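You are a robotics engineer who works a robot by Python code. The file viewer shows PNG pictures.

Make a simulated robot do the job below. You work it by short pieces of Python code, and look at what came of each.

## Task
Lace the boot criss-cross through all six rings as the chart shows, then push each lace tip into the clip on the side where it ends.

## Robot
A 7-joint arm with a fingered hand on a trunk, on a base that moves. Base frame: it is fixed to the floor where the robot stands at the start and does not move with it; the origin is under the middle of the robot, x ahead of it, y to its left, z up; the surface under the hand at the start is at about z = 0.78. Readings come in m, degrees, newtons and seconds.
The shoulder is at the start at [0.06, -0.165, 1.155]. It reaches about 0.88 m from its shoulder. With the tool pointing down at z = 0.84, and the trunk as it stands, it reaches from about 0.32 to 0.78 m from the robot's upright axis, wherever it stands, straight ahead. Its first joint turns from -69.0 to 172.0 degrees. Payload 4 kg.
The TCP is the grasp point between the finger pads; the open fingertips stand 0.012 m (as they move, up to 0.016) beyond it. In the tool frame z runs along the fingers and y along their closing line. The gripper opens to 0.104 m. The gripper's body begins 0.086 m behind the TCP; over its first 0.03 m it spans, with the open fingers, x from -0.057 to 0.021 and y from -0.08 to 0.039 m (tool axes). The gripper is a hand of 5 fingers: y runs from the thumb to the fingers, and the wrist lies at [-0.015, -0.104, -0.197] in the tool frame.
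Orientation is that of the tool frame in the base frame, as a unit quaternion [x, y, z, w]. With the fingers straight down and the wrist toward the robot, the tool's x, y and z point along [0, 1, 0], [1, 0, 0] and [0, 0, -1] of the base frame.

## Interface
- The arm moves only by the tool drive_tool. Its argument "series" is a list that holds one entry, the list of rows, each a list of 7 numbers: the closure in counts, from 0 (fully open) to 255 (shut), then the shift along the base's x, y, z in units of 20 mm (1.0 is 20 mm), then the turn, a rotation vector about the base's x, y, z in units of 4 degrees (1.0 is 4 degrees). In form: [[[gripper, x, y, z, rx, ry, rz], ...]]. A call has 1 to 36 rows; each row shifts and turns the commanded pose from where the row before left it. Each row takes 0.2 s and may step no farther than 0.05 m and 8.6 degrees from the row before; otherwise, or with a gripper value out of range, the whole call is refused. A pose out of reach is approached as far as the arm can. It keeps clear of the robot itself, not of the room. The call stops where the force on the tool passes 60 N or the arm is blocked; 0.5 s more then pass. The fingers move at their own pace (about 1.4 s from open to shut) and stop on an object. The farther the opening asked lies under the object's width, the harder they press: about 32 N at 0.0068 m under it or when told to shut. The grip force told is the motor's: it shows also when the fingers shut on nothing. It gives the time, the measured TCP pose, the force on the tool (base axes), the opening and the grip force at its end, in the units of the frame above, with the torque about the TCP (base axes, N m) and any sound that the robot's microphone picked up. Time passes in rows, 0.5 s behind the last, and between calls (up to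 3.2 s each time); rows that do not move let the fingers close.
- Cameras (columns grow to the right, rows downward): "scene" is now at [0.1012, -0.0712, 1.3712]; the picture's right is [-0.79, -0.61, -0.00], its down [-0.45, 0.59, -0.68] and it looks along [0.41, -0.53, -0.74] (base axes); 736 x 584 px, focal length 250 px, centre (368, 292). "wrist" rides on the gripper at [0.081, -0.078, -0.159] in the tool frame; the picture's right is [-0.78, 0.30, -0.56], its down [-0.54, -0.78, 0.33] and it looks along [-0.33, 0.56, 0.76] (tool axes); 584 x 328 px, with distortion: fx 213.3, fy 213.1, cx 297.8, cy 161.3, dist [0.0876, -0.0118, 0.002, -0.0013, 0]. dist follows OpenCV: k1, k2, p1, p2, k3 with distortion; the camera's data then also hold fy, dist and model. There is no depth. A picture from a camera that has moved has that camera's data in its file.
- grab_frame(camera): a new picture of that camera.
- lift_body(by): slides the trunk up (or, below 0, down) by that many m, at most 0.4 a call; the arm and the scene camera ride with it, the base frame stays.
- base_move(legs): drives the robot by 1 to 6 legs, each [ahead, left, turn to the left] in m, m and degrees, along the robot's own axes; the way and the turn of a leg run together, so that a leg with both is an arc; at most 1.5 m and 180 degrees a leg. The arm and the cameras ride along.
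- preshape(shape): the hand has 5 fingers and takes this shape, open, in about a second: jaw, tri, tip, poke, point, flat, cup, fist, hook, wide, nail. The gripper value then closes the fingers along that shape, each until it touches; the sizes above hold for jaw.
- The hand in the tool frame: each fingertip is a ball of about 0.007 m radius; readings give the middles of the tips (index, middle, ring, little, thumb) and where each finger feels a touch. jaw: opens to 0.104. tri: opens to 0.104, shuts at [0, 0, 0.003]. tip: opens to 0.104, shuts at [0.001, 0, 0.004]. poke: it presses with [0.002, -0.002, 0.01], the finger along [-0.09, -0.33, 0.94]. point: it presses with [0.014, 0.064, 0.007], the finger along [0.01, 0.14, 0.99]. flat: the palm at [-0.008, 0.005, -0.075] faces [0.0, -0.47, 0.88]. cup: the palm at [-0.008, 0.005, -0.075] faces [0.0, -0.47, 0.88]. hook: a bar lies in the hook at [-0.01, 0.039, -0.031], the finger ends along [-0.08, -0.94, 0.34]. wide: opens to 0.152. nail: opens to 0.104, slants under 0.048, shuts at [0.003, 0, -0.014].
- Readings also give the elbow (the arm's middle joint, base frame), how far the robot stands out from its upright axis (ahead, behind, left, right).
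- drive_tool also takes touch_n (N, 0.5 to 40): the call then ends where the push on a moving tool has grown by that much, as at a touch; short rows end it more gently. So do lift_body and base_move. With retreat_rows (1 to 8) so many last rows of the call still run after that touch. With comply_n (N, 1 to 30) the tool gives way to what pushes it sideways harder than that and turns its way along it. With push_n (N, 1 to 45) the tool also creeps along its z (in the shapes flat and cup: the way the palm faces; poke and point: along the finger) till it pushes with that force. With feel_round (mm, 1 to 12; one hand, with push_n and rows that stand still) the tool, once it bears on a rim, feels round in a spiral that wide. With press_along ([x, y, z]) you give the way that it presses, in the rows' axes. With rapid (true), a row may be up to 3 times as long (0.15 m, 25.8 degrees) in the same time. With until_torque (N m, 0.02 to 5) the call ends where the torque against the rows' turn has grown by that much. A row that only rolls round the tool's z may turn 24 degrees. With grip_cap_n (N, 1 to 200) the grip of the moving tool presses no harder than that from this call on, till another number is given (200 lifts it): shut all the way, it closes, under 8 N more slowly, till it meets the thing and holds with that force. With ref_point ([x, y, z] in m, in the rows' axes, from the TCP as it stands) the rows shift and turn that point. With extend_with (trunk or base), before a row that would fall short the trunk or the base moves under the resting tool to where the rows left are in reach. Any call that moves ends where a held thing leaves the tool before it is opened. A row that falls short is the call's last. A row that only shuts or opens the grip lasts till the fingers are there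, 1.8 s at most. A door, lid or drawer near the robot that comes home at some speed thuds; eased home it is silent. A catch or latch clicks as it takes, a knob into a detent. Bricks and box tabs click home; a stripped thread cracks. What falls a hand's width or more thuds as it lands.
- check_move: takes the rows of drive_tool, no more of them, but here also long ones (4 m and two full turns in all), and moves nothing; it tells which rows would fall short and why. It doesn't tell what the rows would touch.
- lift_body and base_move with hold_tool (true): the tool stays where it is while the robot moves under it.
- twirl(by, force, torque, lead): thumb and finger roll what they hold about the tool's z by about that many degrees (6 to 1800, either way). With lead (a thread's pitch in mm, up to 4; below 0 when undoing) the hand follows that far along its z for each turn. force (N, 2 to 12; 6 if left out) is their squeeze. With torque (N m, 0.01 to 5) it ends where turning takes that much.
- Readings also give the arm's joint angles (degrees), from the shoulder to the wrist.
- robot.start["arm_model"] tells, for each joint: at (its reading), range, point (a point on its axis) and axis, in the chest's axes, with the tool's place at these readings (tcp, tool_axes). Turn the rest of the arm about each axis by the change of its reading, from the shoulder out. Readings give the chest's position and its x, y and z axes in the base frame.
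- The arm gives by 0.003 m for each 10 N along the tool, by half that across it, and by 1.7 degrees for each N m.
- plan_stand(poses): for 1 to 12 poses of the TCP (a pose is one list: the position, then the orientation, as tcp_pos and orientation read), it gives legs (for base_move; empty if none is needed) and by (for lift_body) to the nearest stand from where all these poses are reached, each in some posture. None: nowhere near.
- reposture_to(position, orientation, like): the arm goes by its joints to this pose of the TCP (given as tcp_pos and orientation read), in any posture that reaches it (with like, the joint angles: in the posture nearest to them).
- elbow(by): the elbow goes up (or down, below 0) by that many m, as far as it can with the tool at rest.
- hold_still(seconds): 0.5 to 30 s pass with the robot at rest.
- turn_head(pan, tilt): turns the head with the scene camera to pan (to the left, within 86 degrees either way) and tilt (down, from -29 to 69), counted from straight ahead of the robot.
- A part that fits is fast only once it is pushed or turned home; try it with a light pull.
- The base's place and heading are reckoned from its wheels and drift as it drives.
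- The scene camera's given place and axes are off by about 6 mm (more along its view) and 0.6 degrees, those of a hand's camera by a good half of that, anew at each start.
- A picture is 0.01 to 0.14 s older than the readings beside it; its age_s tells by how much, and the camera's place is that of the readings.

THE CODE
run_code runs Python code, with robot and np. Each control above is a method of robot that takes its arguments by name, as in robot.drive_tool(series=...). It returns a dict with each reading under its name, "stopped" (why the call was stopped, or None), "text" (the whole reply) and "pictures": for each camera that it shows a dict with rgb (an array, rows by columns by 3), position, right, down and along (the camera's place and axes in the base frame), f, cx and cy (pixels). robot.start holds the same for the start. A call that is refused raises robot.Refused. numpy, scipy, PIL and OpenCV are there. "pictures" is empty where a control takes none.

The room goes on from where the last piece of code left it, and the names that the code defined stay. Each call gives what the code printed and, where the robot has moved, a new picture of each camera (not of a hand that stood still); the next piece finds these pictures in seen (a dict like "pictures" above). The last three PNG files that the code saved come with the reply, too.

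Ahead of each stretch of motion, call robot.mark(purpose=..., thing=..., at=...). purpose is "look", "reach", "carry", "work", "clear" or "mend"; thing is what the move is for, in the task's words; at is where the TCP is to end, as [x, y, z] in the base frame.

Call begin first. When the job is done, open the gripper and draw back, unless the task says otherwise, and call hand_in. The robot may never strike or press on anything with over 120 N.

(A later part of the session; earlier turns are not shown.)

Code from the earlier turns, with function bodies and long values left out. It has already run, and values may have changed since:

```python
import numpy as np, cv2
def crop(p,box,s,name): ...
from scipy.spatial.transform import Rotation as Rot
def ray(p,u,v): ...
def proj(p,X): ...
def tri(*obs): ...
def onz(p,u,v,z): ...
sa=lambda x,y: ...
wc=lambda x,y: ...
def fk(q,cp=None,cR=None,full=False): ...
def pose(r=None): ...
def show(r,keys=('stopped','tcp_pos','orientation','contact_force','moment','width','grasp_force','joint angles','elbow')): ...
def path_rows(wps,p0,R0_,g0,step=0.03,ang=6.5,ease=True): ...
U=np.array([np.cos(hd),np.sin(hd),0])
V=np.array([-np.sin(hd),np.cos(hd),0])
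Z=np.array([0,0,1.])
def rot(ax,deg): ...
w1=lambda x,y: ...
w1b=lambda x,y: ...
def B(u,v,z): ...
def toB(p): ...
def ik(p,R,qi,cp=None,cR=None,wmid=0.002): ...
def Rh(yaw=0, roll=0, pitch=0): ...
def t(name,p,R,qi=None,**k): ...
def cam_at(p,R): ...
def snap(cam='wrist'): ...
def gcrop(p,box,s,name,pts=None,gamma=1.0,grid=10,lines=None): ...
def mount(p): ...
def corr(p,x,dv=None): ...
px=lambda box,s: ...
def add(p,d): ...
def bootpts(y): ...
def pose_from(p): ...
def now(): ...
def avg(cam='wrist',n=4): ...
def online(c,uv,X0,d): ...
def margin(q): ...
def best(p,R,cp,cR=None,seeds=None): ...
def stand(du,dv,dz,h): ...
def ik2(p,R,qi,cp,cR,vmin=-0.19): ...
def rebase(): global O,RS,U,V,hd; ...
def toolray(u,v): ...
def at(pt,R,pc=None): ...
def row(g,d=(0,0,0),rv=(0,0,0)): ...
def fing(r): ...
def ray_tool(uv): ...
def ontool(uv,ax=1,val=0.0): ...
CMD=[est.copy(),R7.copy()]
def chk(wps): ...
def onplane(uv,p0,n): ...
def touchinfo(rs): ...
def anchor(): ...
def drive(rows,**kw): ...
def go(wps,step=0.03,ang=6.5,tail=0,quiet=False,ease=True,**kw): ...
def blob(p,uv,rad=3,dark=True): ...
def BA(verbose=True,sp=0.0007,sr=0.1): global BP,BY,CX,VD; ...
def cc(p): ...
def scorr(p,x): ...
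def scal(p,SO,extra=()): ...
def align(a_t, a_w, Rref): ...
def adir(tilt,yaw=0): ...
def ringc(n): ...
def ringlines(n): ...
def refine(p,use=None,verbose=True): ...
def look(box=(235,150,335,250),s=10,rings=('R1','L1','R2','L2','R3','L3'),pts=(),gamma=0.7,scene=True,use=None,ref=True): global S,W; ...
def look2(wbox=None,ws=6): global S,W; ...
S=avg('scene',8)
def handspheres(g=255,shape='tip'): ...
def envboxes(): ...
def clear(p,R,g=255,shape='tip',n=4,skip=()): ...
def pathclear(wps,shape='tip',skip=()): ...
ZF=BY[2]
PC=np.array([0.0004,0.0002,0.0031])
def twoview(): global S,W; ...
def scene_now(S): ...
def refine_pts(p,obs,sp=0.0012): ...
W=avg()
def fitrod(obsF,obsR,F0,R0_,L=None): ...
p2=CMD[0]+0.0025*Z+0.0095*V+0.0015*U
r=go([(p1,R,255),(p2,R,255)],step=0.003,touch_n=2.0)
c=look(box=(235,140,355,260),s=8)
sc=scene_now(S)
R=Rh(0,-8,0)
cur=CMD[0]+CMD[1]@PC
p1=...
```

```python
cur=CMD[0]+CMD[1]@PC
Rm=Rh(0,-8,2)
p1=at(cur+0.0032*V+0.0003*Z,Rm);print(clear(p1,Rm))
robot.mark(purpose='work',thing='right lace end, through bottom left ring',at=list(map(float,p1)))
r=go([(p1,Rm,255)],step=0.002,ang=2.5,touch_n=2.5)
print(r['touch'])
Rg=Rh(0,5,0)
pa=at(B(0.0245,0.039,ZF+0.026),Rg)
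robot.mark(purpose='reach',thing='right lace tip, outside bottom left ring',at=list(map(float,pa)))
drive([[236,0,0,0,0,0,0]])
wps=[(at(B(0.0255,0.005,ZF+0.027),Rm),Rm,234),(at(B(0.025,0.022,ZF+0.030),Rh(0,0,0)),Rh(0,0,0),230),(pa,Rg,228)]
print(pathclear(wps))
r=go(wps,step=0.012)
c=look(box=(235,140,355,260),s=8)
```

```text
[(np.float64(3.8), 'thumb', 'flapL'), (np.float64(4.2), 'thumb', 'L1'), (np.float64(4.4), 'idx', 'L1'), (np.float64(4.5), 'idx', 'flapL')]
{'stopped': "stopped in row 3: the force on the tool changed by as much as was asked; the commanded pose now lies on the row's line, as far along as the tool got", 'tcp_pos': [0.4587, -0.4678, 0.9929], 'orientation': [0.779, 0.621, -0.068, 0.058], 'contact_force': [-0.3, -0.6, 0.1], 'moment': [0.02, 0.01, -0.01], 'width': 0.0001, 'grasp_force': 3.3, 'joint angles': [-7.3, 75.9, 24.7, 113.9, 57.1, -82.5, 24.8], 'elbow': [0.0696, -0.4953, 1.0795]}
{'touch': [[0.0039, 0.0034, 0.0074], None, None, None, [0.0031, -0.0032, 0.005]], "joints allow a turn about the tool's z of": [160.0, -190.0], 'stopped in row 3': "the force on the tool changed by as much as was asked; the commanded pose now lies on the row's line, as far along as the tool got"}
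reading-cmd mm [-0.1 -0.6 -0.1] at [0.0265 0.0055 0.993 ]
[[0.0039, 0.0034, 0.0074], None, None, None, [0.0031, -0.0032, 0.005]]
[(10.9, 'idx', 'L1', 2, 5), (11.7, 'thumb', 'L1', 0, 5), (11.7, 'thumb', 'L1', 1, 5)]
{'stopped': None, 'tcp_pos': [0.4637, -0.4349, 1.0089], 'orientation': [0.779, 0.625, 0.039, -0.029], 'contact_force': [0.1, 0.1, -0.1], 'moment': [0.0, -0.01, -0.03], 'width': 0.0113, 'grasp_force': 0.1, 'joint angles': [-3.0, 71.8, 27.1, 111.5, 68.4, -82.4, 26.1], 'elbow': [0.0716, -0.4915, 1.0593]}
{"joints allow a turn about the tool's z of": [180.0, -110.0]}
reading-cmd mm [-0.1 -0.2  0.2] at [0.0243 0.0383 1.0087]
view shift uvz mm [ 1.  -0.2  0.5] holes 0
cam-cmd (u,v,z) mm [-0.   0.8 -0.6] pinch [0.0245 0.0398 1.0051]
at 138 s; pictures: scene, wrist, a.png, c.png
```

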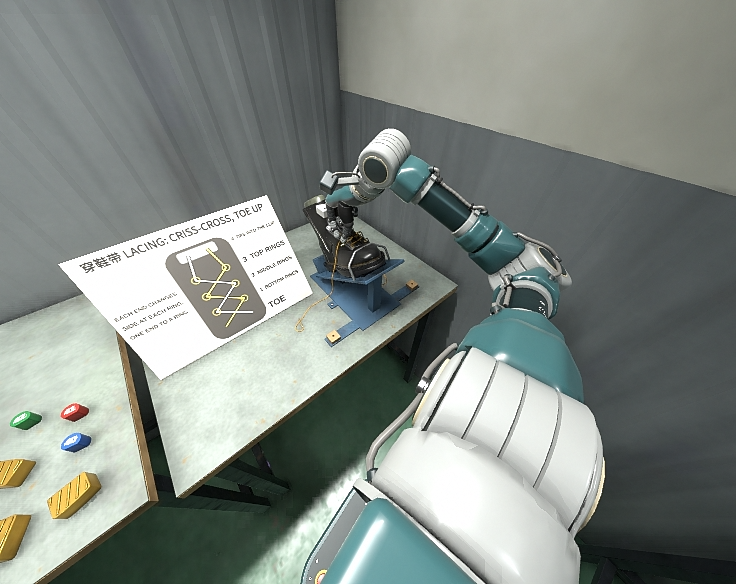

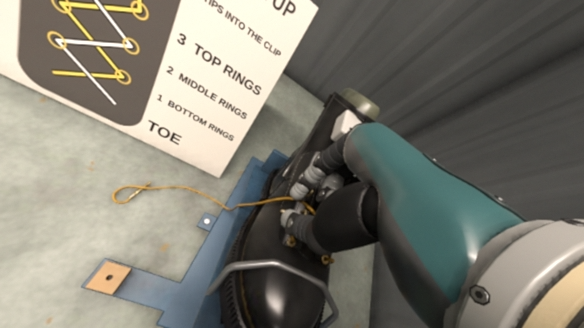

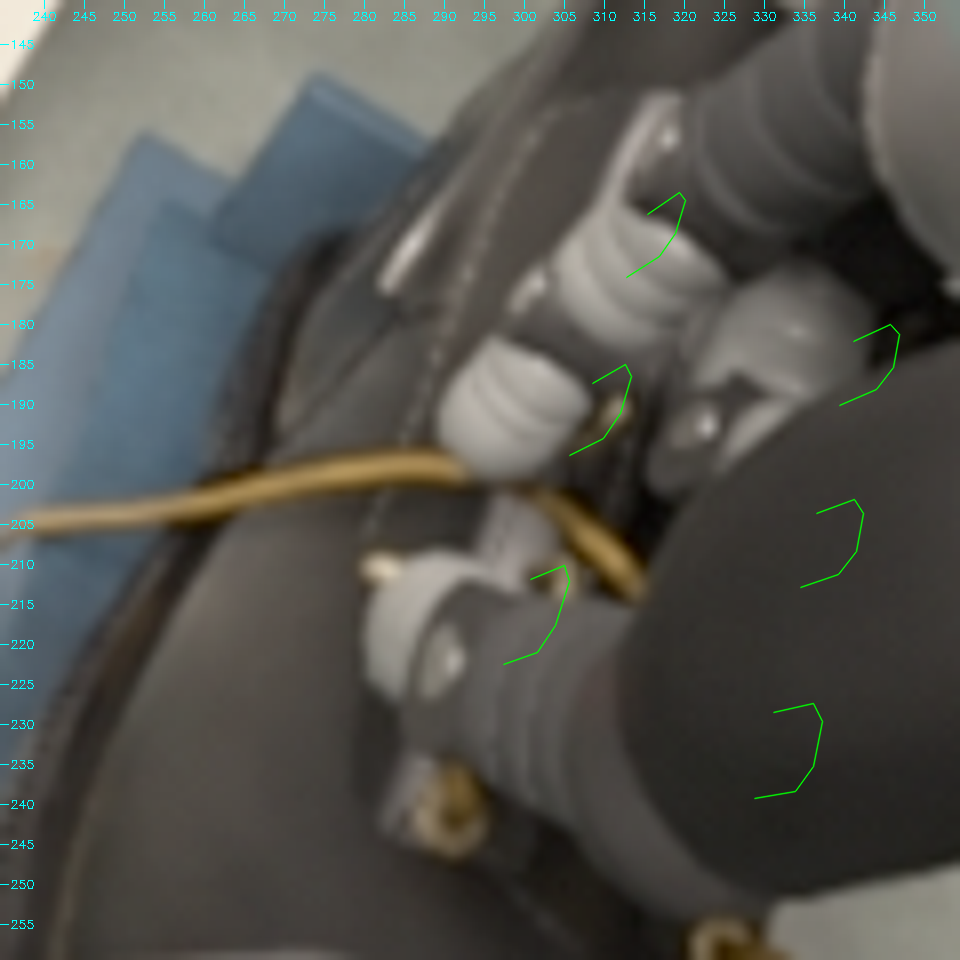

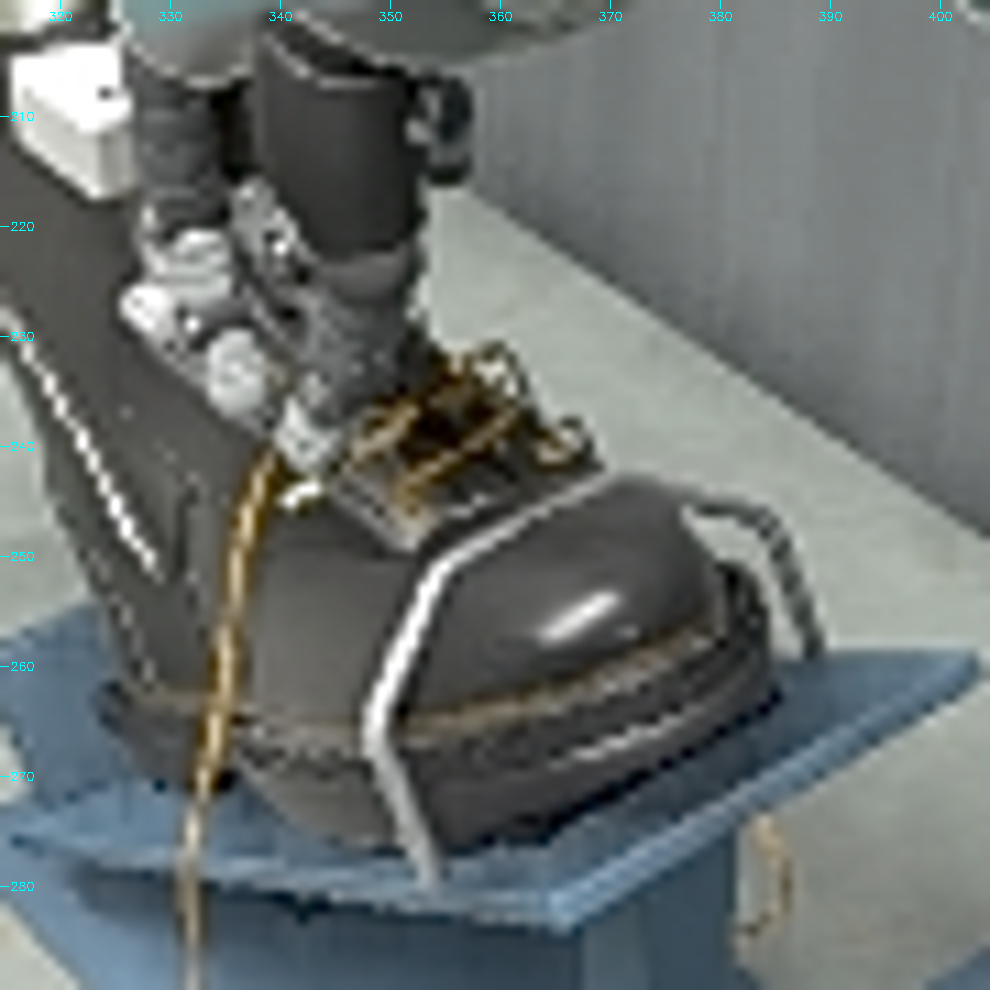

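```python
sc=scene_now(S)
for z in (0.004,0.002,0,-0.002,-0.004):
    print(z,toB(onz(c,280.6,210.3,ZF+z)),toB(onz(sc,340.0,245.0,ZF+z)))
print(toB(onz(c,290,198,ZF+0.002)),toB(onz(c,275,198.7,ZF-0.003)))
gcrop(W,(265,190,315,240),18,'a.png',gamma=0.7,grid=5,lines=[proj(c,ringlines('L1')),proj(c,np.array([B(0,0.030,ZF),B(0.06,0.030,ZF)]))])
gcrop(S,(330,225,365,255),28,'c.png',gamma=0.8,grid=5,lines=[proj(sc,ringlines('L1')),proj(sc,ringlines('R1')),proj(sc,np.array([B(0,0.030,ZF),B(0.06,0.030,ZF)]))])
```

```text
scene shift [ 0.0286 -0.1828]
0.004 [0.0213 0.0422 0.9837] [0.0203 0.0421 0.9837]
0.002 [0.0221 0.0415 0.9817] [0.0225 0.0407 0.9817]
0 [0.0228 0.0408 0.9797] [0.0248 0.0393 0.9797]
-0.002 [0.0236 0.0402 0.9777] [0.027  0.0378 0.9777]
-0.004 [0.0244 0.0395 0.9757] [0.0293 0.0364 0.9757]
[0.0382 0.0368 0.9817] [0.032  0.0498 0.9767]
at 138 s; pictures: a.png, c.png
```

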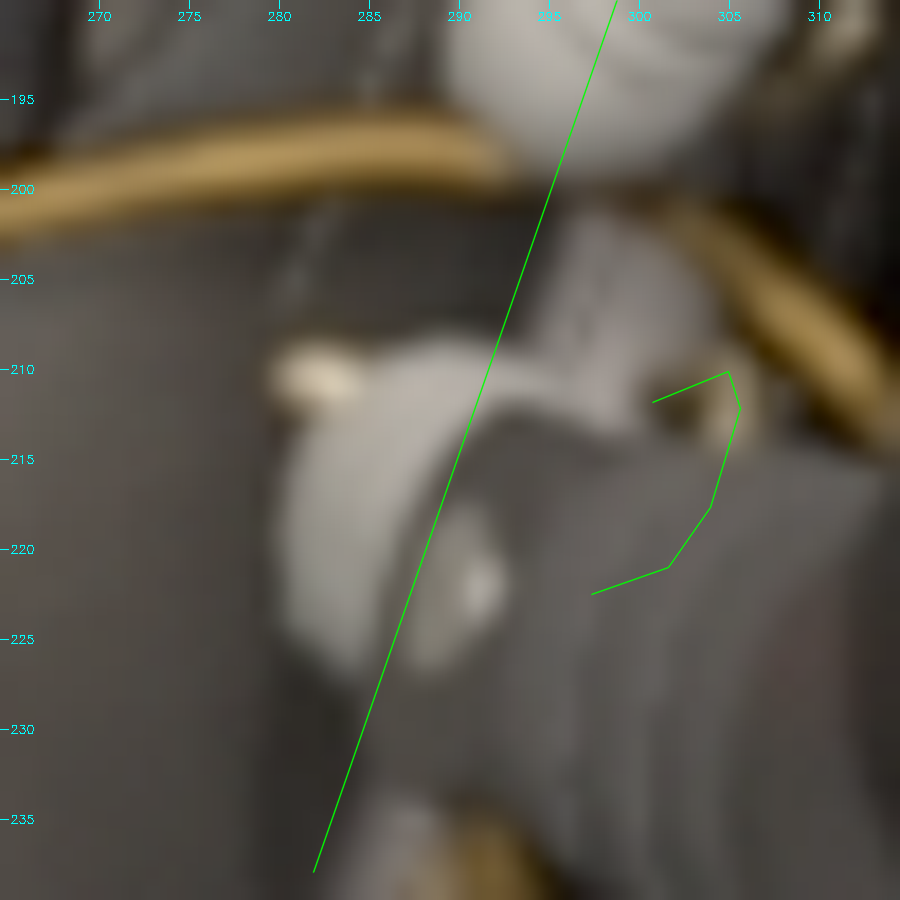

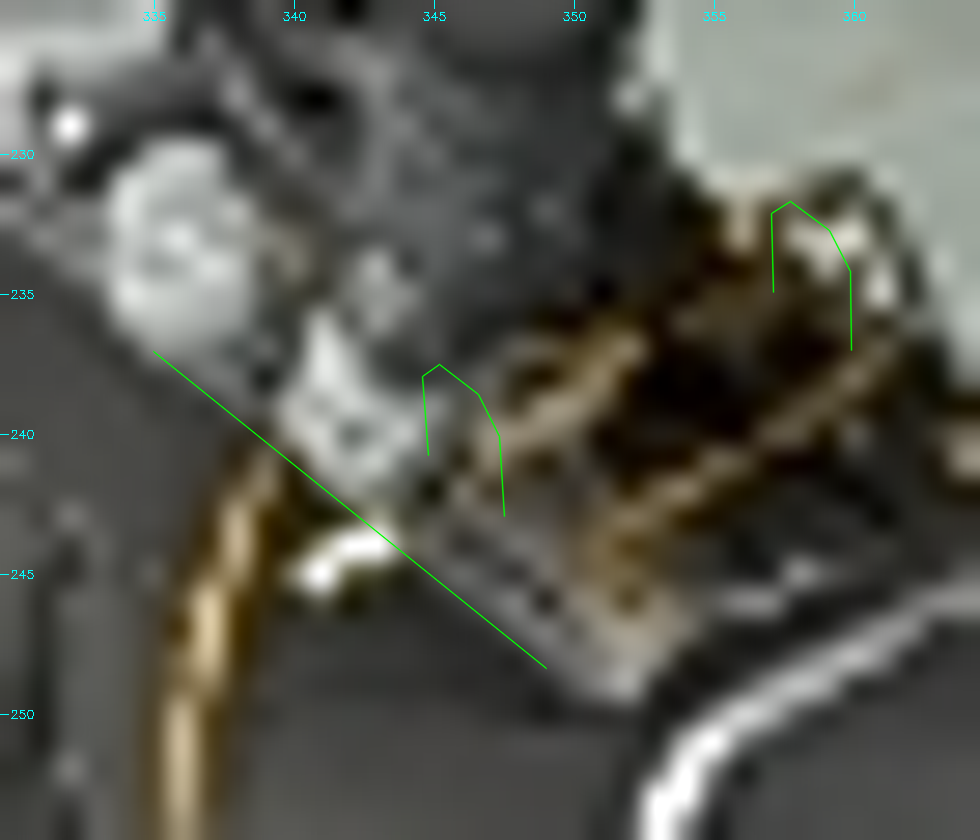

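```python
Rg=Rh(0,5,0)
pg=at(B(0.0230,0.0366,ZF+0.0012),Rg)
robot.mark(purpose='reach',thing='right lace tip, outside bottom left ring',at=list(map(float,pg)))
r=go([(at(B(0.0230,0.0372,ZF+0.012),Rg),Rg,234),(pg,Rg,234)],step=0.006,touch_n=2.5)
print(r['touch'] if 'touch' in r else None)
c=look(box=(255,160,335,240),s=12)
```

```text
{'stopped': None, 'tcp_pos': [0.461, -0.436, 0.9832], 'orientation': [0.779, 0.625, 0.039, -0.03], 'contact_force': [0.2, -0.6, -0.7], 'moment': [-0.01, 0.02, 0.0], 'width': 0.0072, 'grasp_force': 0.1, 'joint angles': [-5.6, 68.3, 28.0, 112.2, 65.5, -81.4, 24.6], 'elbow': [0.0665, -0.4838, 1.038]}
{"joints allow a turn about the tool's z of": [70.0, -120.0]}
reading-cmd mm [-0.8  0.7 -0.7] at [0.0228 0.0359 0.9839]
None
view shift uvz mm [1.2 1.  1.1] holes 1
cam-cmd (u,v,z) mm [-0.9  1.1 -0.5] pinch [0.0221 0.0377 0.9804]
at 139 s; pictures: scene, wrist, a.png, c.png
```

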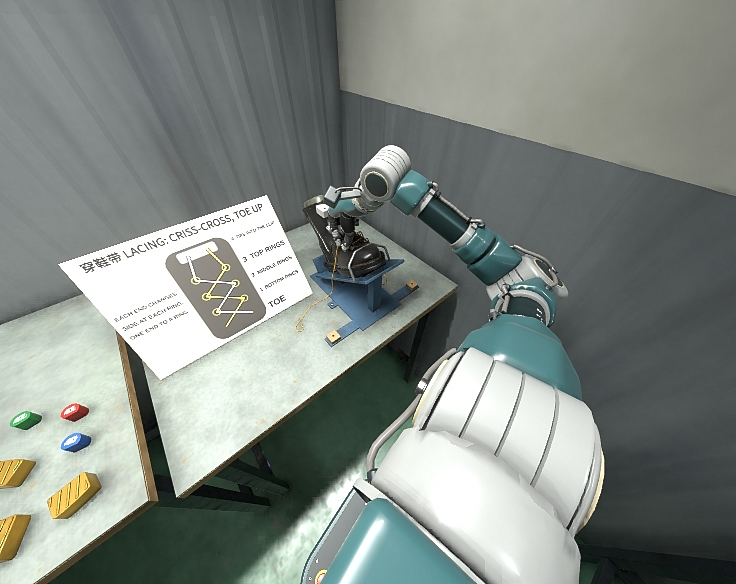

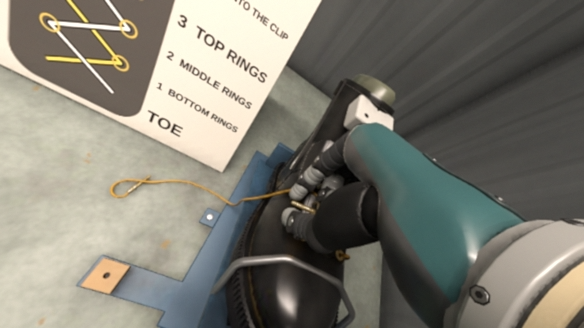

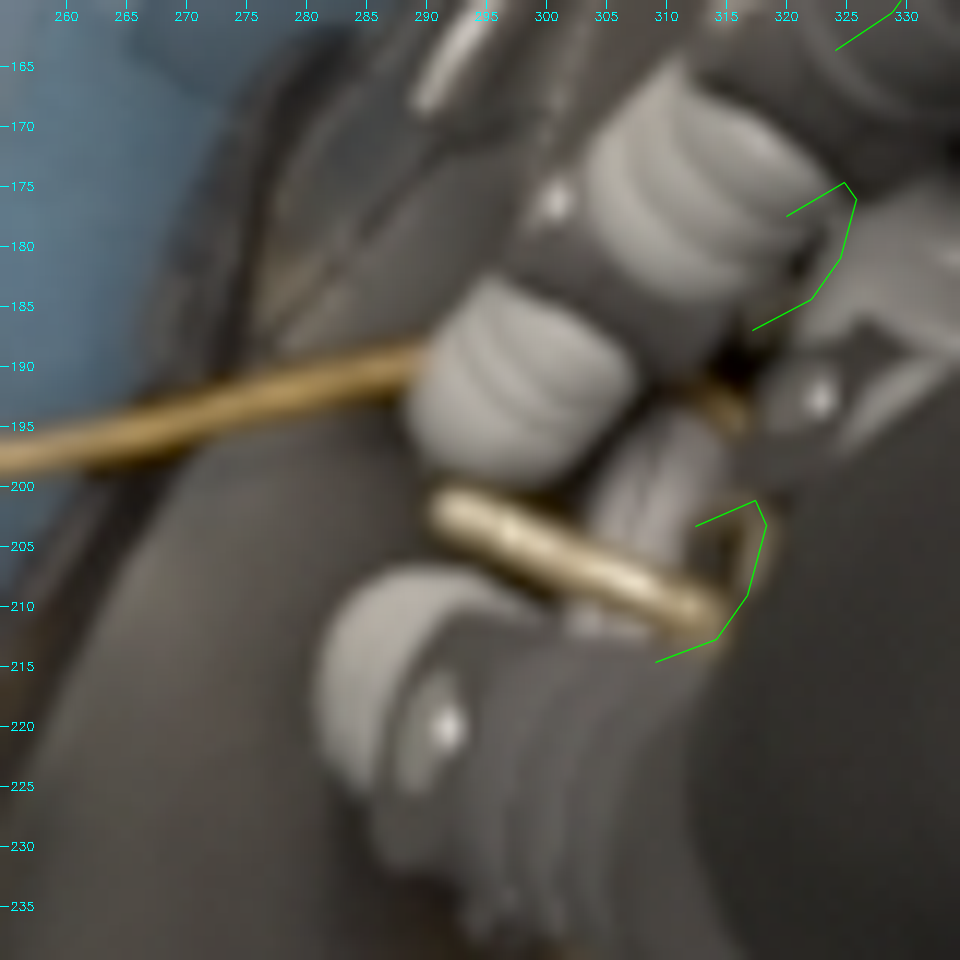

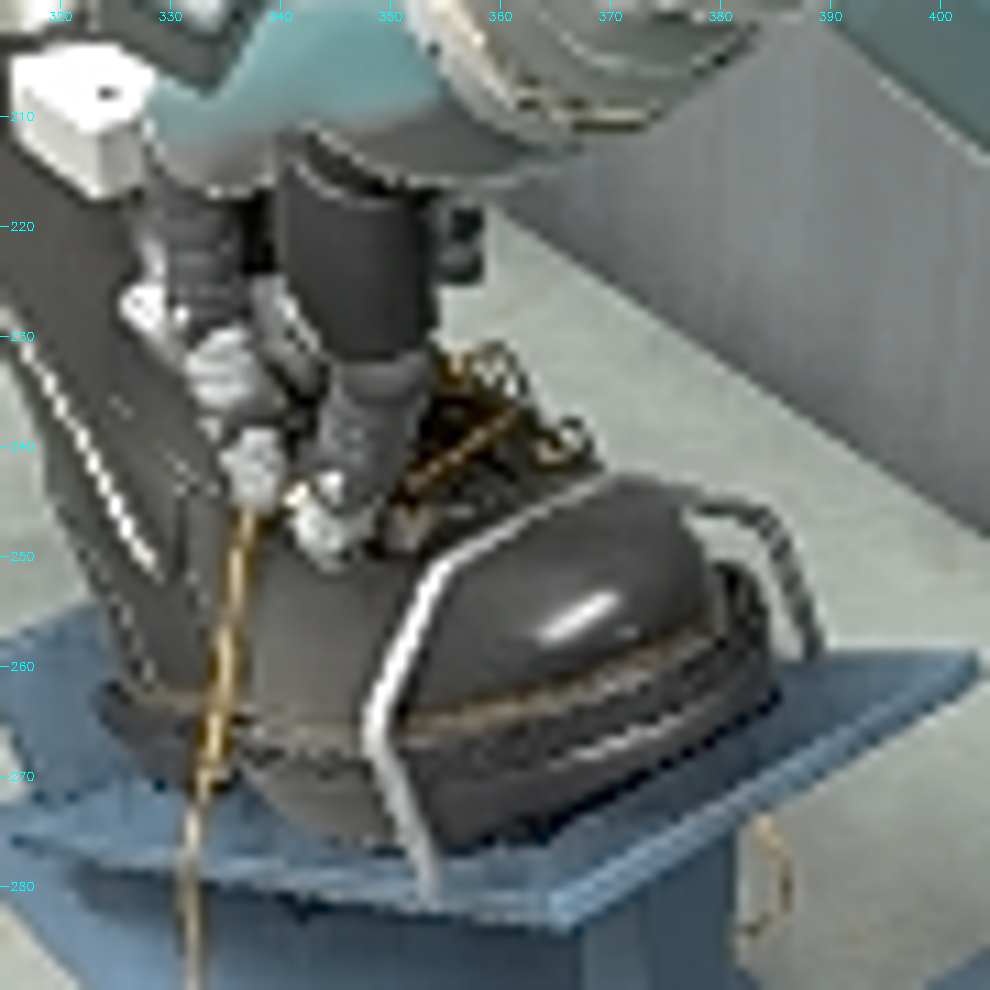

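```python
tt,RR=c['tool']
print('PC px',proj(c,tt+RR@PC))
for z in (0.004,0.002,0,-0.002):
    f=onz(c,290.4,201.6,ZF+z);m=onz(c,302,206,ZF+z)
    print(z,toB(f),(RR.T@(f-tt)*1000).round(1),toB(m))
print(toB(onz(c,313,210.4,ZF+0.004)))
```

```text
PC px [[293.9423 203.2583]]
0.004 [0.0204 0.0426 0.9837] [ 5.6 -1.5  0.3] [0.022  0.0308 0.9837]
0.002 [0.0213 0.0419 0.9817] [ 4.7 -0.6  2.2] [0.023  0.03   0.9817]
0 [0.0222 0.0412 0.9797] [3.8 0.3 4.2] [0.0239 0.0291 0.9797]
-0.002 [0.0231 0.0404 0.9777] [2.9 1.2 6.1] [0.0249 0.0282 0.9777]
[0.0235 0.0192 0.9837]
at 139 s; pictures: none, as the robot has not moved
```

```python
r=drive([[255]+list(-0.0007*V/0.02)+[0,0,0],[255,0,0,0,0,0,0],[255,0,0,0,0,0,0]],grip_cap_n=3.5)
print(r.get('touch'),r['fingertips'][0],r['fingertips'][4],r['grasp_force'])
ft=np.array(r['fingertips']);gap=np.linalg.norm(ft[0]-ft[4]);print(gap)
if gap>0.0125:
    cur=CMD[0]+CMD[1]@PC
    R1_=Rh(0,8,0);R2_=Rh(0,15,0)
    wps=[(at(cur+0.012*V+0.002*Z,Rg),Rg,255),(at(cur+0.030*V+0.008*Z,R1_),R1_,255),(at(cur+0.055*V+0.030*Z-0.003*U,R2_),R2_,255)]
    robot.mark(purpose='work',thing='right lace end, pull through bottom left ring',at=list(map(float,wps[-1][0])))
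    r=go(wps,step=0.01)
    print(r.get('touch'))
c=look(box=(255,150,375,270),s=8)
```

```text
[[0.001, 0.001, 0.0029], None, None, None, [-0.0008, -0.0046, 0.0042]] [0.0009, 0.0052, 0.0033] [-0.0001, -0.0088, 0.0031] 2.8
0.01403709371629327
{'stopped': None, 'tcp_pos': [0.4693, -0.383, 1.0126], 'orientation': [0.773, 0.621, 0.105, -0.083], 'contact_force': [-0.2, -0.2, -0.5], 'moment': [0.04, 0.03, -0.01], 'width': 0.0, 'grasp_force': 2.6, 'joint angles': [0.9, 69.2, 24.0, 114.6, 72.5, -81.1, 33.5], 'elbow': [0.0801, -0.4851, 1.0421]}
{'touch': [[0.0017, 0.0005, 0.0021], None, None, None, [0.0009, -0.0019, 0.0019]], "joints allow a turn about the tool's z of": [150.0, -120.0]}
reading-cmd mm [-1.3  0.6 -1.2] at [0.0198 0.0897 1.0138]
[[0.0017, 0.0005, 0.0021], None, None, None, [0.0009, -0.0019, 0.0019]]
view shift uvz mm [-0.4  0.7 -0.7] holes 0
cam-cmd (u,v,z) mm [-2.   1.4 -2.5] pinch [0.018  0.0923 1.0084]
at 143 s; pictures: scene, wrist, a.png, c.png
```

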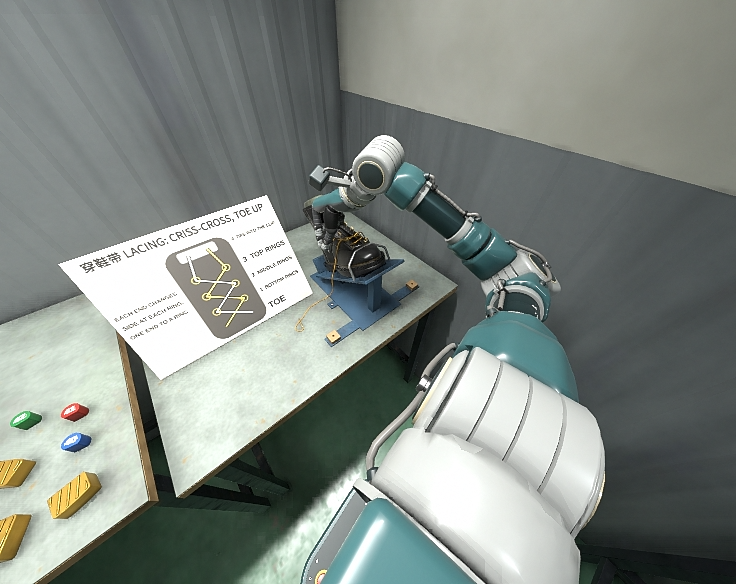

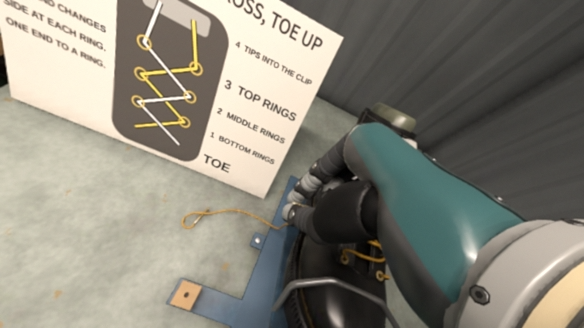

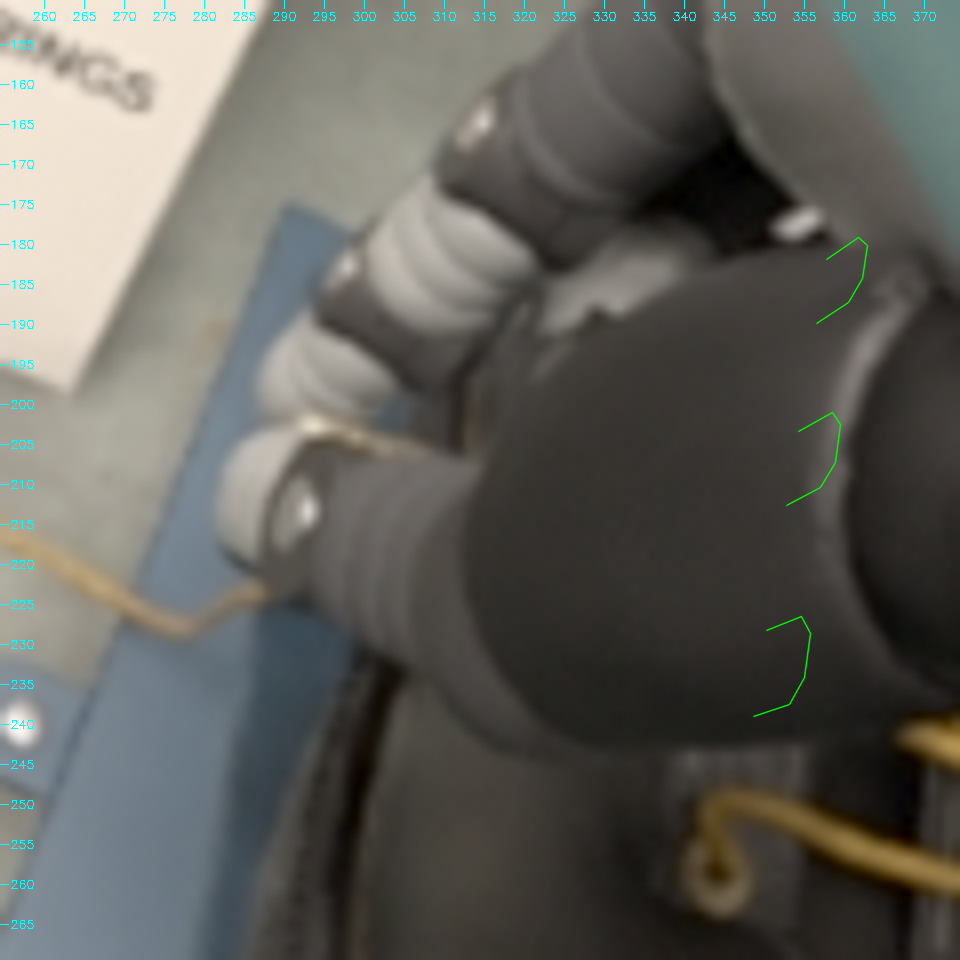

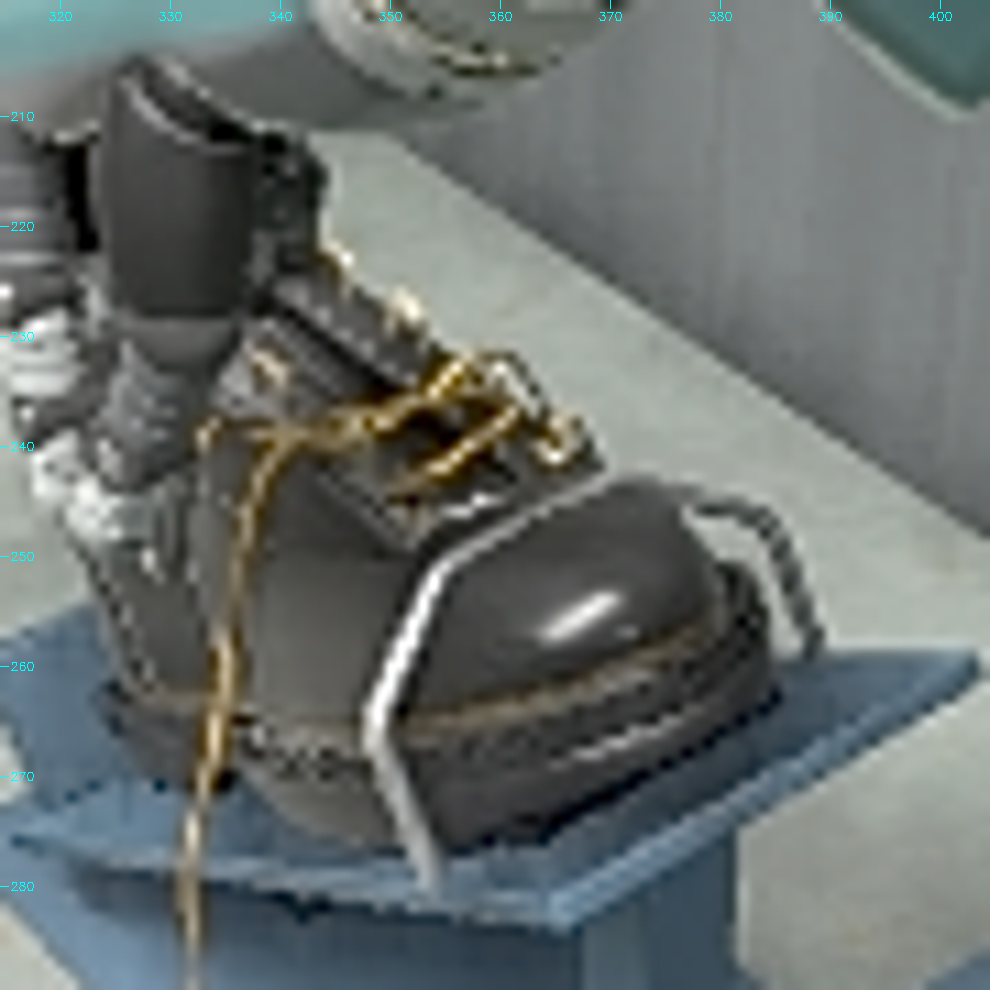

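```python
gcrop(W,(330,215,420,305),11,'a.png',gamma=0.6,grid=5,lines=[proj(c,ringlines(n)) for n in ('R1','L1')])
sc=scene_now(S)
gcrop(S,(340,220,375,250),28,'c.png',gamma=0.8,grid=5,lines=[proj(sc,ringlines(n)) for n in ('R1','L1','R2')])
gcrop(W,(275,185,325,225),18,'b.png',gamma=0.7,grid=5,pts=proj(c,np.array([c['tool'][0]+c['tool'][1]@np.array([x,-0.0007,0.002]) for x in (0,0.005,-0.01)])))
```

```text
at 143 s; pictures: a.png, c.png, b.png
```

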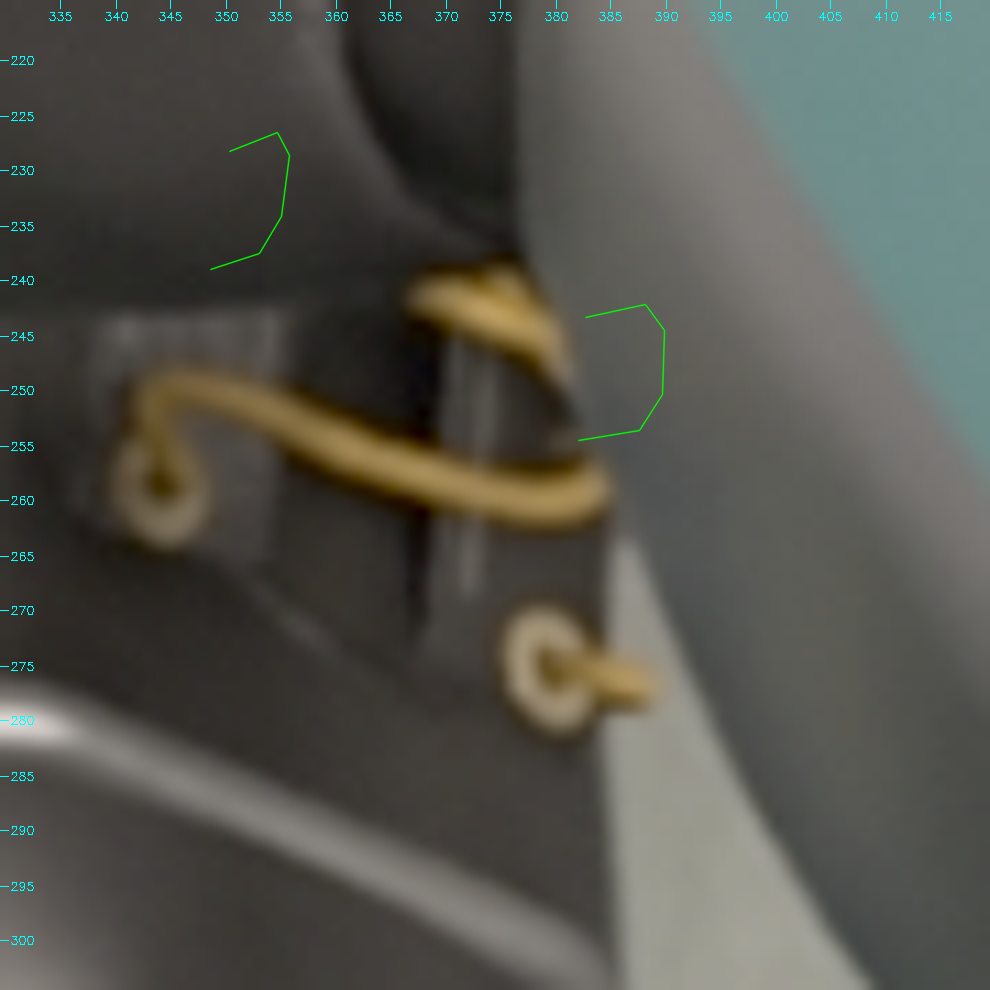

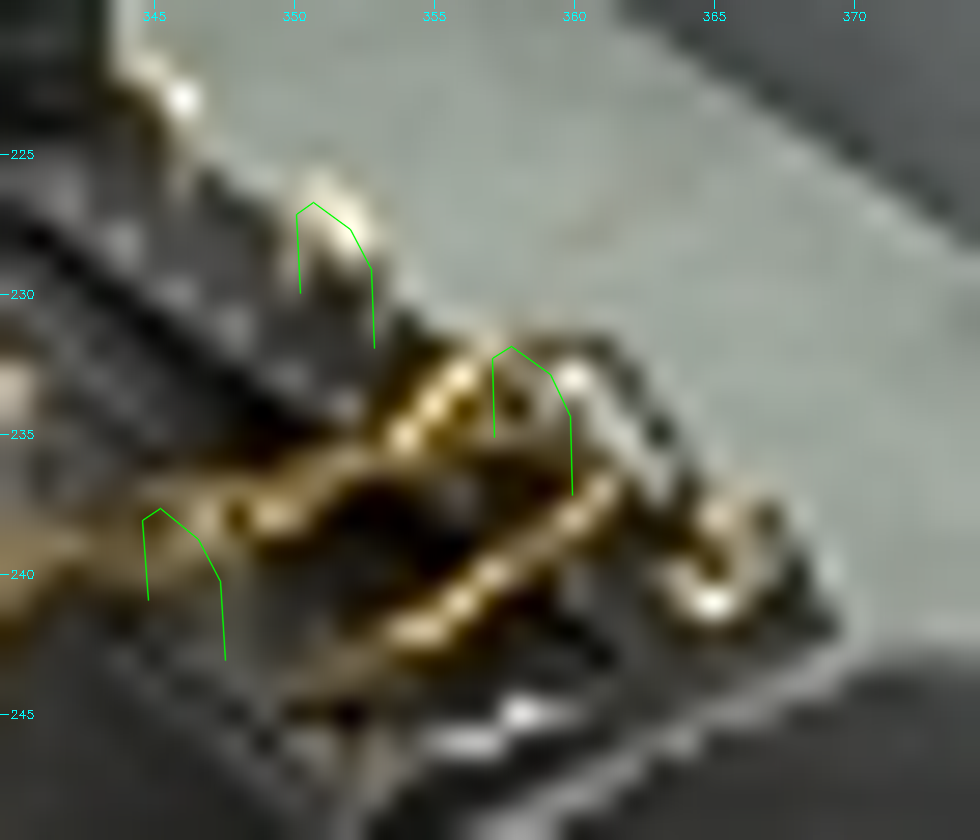

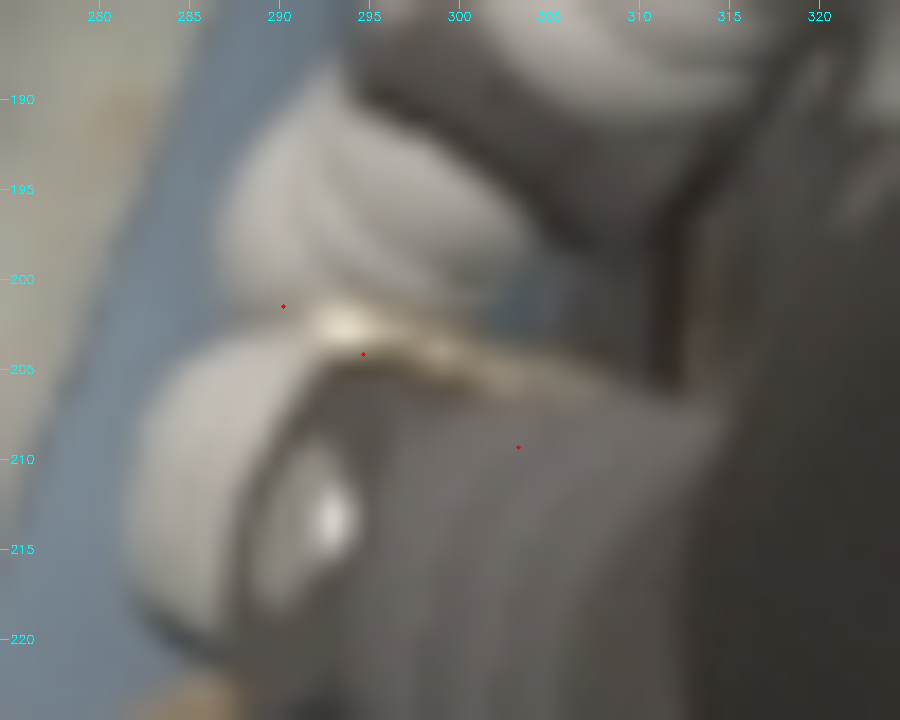

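```python
Ra=Rh(0,6,0);Rb=Rh(0,-4,0)
wps=[(at(B(0.008,0.17,1.0),Ra),Ra,255),(at(B(-0.008,0.27,0.965),Ra),Rh(0,0,0),255),(at(B(-0.02,0.365,0.90),Rb),Rb,255)]
print(pathclear(wps))
robot.mark(purpose='work',thing='right lace end, pull through bottom left ring',at=list(map(float,wps[-1][0])))
r=go(wps,step=0.022)
print(r.get('touch'),r['fingertips'][0],r['fingertips'][4])
S=avg('scene',6);W=avg()
gcrop(S,(315,200,405,290),11,'c.png',gamma=0.7)
gcrop(S,(200,200,420,400),5,'b.png',gamma=0.8,grid=20)
gcrop(W,(255,170,335,240),12,'a.png',gamma=0.7,grid=5)
```

```text
[(54.9, 'lPIP', 'L1', 0, 21), (62.5, 'lPIP', 'L1', 1, 21), (71.6, 'lDIP', 'toe', 2, 21)]
{'stopped': None, 'tcp_pos': [0.491, -0.1046, 0.9029], 'orientation': [0.78, 0.625, -0.025, 0.022], 'contact_force': [-0.4, 0.3, -0.6], 'moment': [0.01, -0.01, -0.01], 'width': 0.0, 'grasp_force': 2.8, 'joint angles': [45.4, 35.5, -49.9, 125.2, 24.3, -109.9, 65.5], 'elbow': [0.2725, -0.3489, 0.9641]}
{'touch': [[0.0007, 0.0011, 0.0018], None, None, None, [0.0012, -0.0022, 0.0015]], "joints allow a turn about the tool's z of": [10.0, -250.0]}
reading-cmd mm [-0.8  1.8 -0.2] at [-0.0202  0.3648  0.9031]
[[0.0007, 0.0011, 0.0018], None, None, None, [0.0012, -0.0022, 0.0015]] [0.0009, 0.0052, 0.0033] [-0.0003, -0.0086, 0.0024]
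at 148 s; pictures: scene, wrist, c.png, b.png, a.png
```

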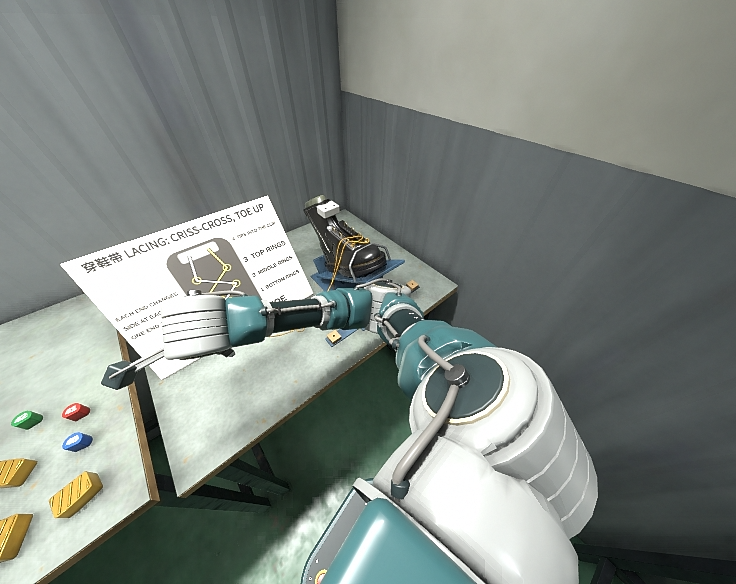

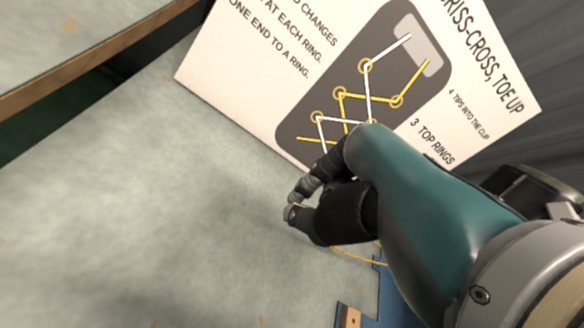

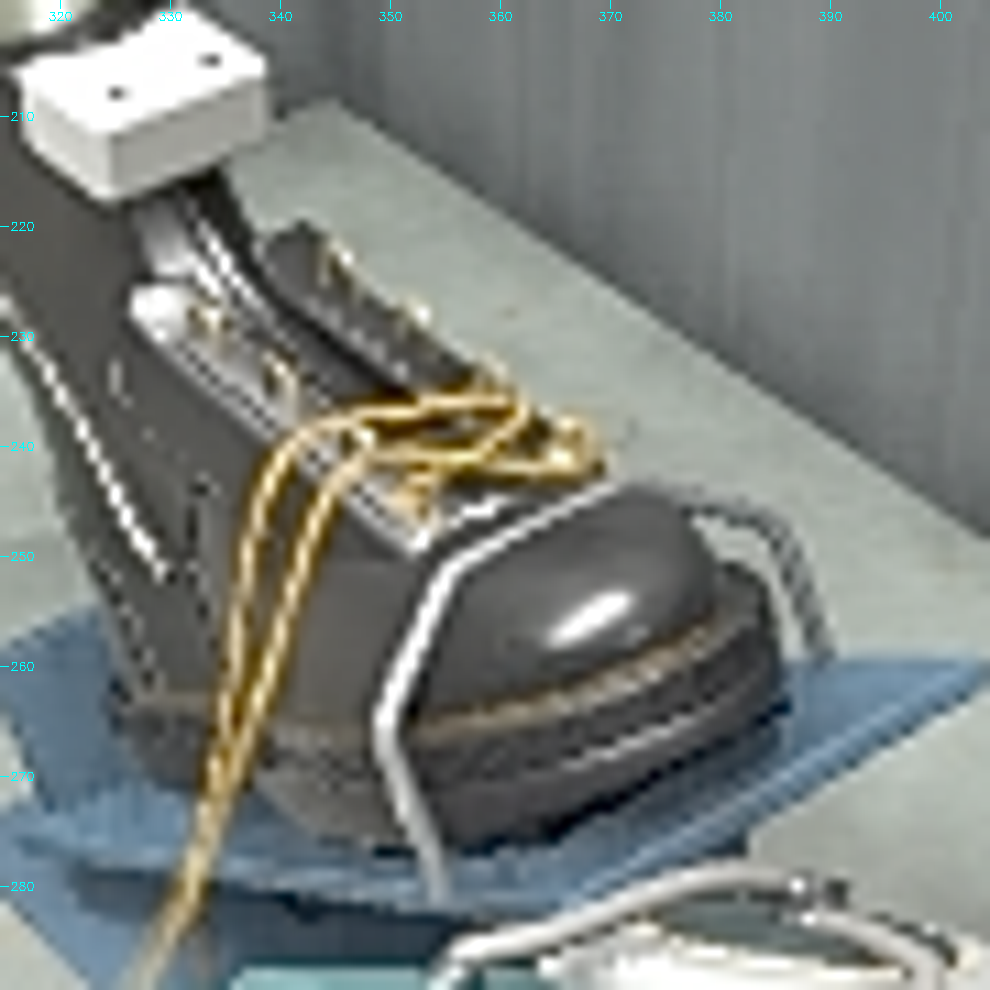

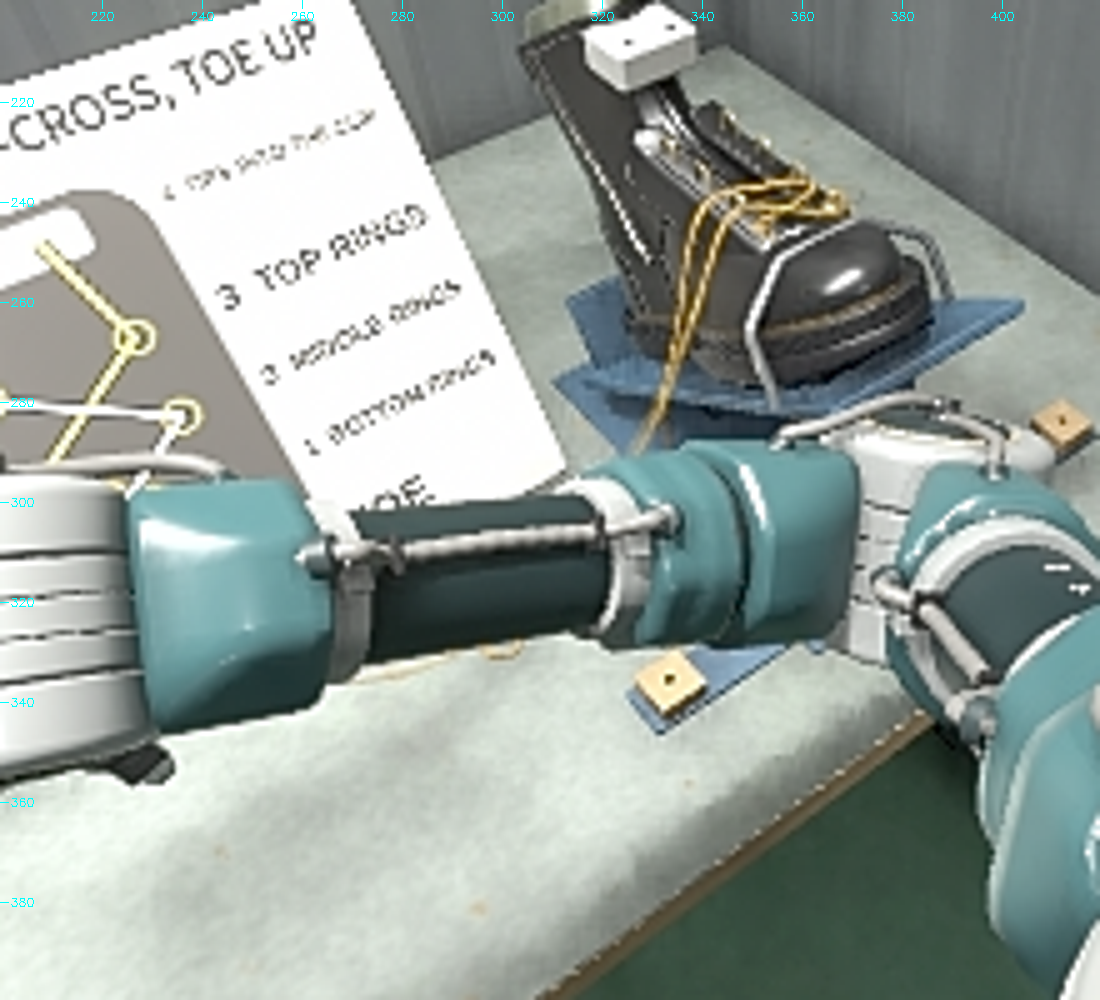

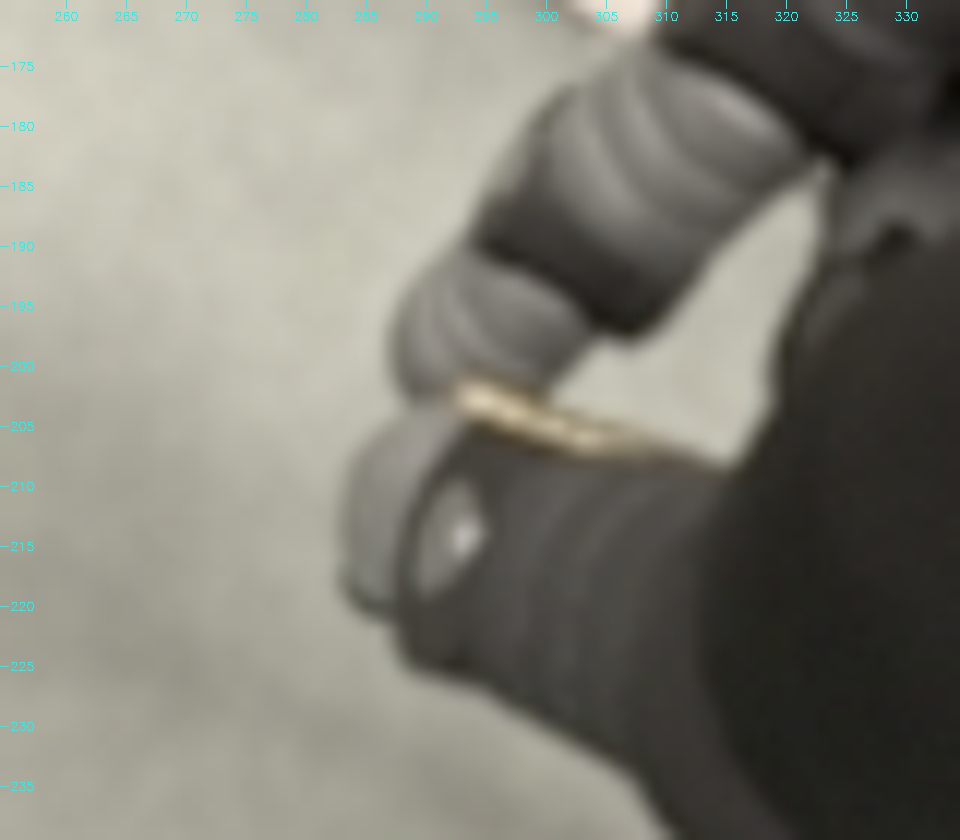

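```python
print(robot.start['arm_model'])
ZT=0.782
for u,v,yw in ((-0.06,0.33,10),(-0.04,0.34,0),(-0.05,0.30,10)):
    R=Rh(yw,0,0);print(u,v,yw);print(chk([(at(B(u,v,ZT+0.011),R),R,255)]))
```

```text
{'at': [47.86, 127.45, -28.94, 121.93, 116.9, -60.28, 11.25], 'range': [[-66.0, 170.0], [-23.0, 147.0], [-147.0, 147.0], [2.0, 144.0], [-164.0, 164.0], [-115.0, 115.0], [-172.0, 172.0]], 'point': [[0.0598, -0.0907, 0.0003], [0.0598, -0.1607, 0.0005], [0.0138, -0.2415, 0.0424], [-0.0761, -0.4359, 0.1481], [0.0257, -0.435, 0.1711], [0.2386, -0.3979, 0.1962], [0.2717, -0.3982, 0.1523]], 'axis': [[0.0, -1.0, 0.0037], [-0.6709, -0.0028, -0.7416], [-0.451, -0.7923, 0.4109], [-0.1906, 0.5353, 0.8229], [0.9785, 0.1705, 0.1157], [0.1561, -0.98, 0.1237], [0.6019, -0.0049, -0.7986]], 'slides': [False, False, False, False, False, False, False], 'tcp': [0.343, -0.3841, -0.0011], 'tool_axes': [[-0.0003, 1.0, -0.0063], [1.0, 0.0003, 0.0001], [0.0001, -0.0063, -1.0]]}
-0.06 0.33 10
every row is in reach

-0.04 0.34 0
every row is in reach

-0.05 0.3 10
every row is in reach
at 148 s; pictures: scene, wrist
```

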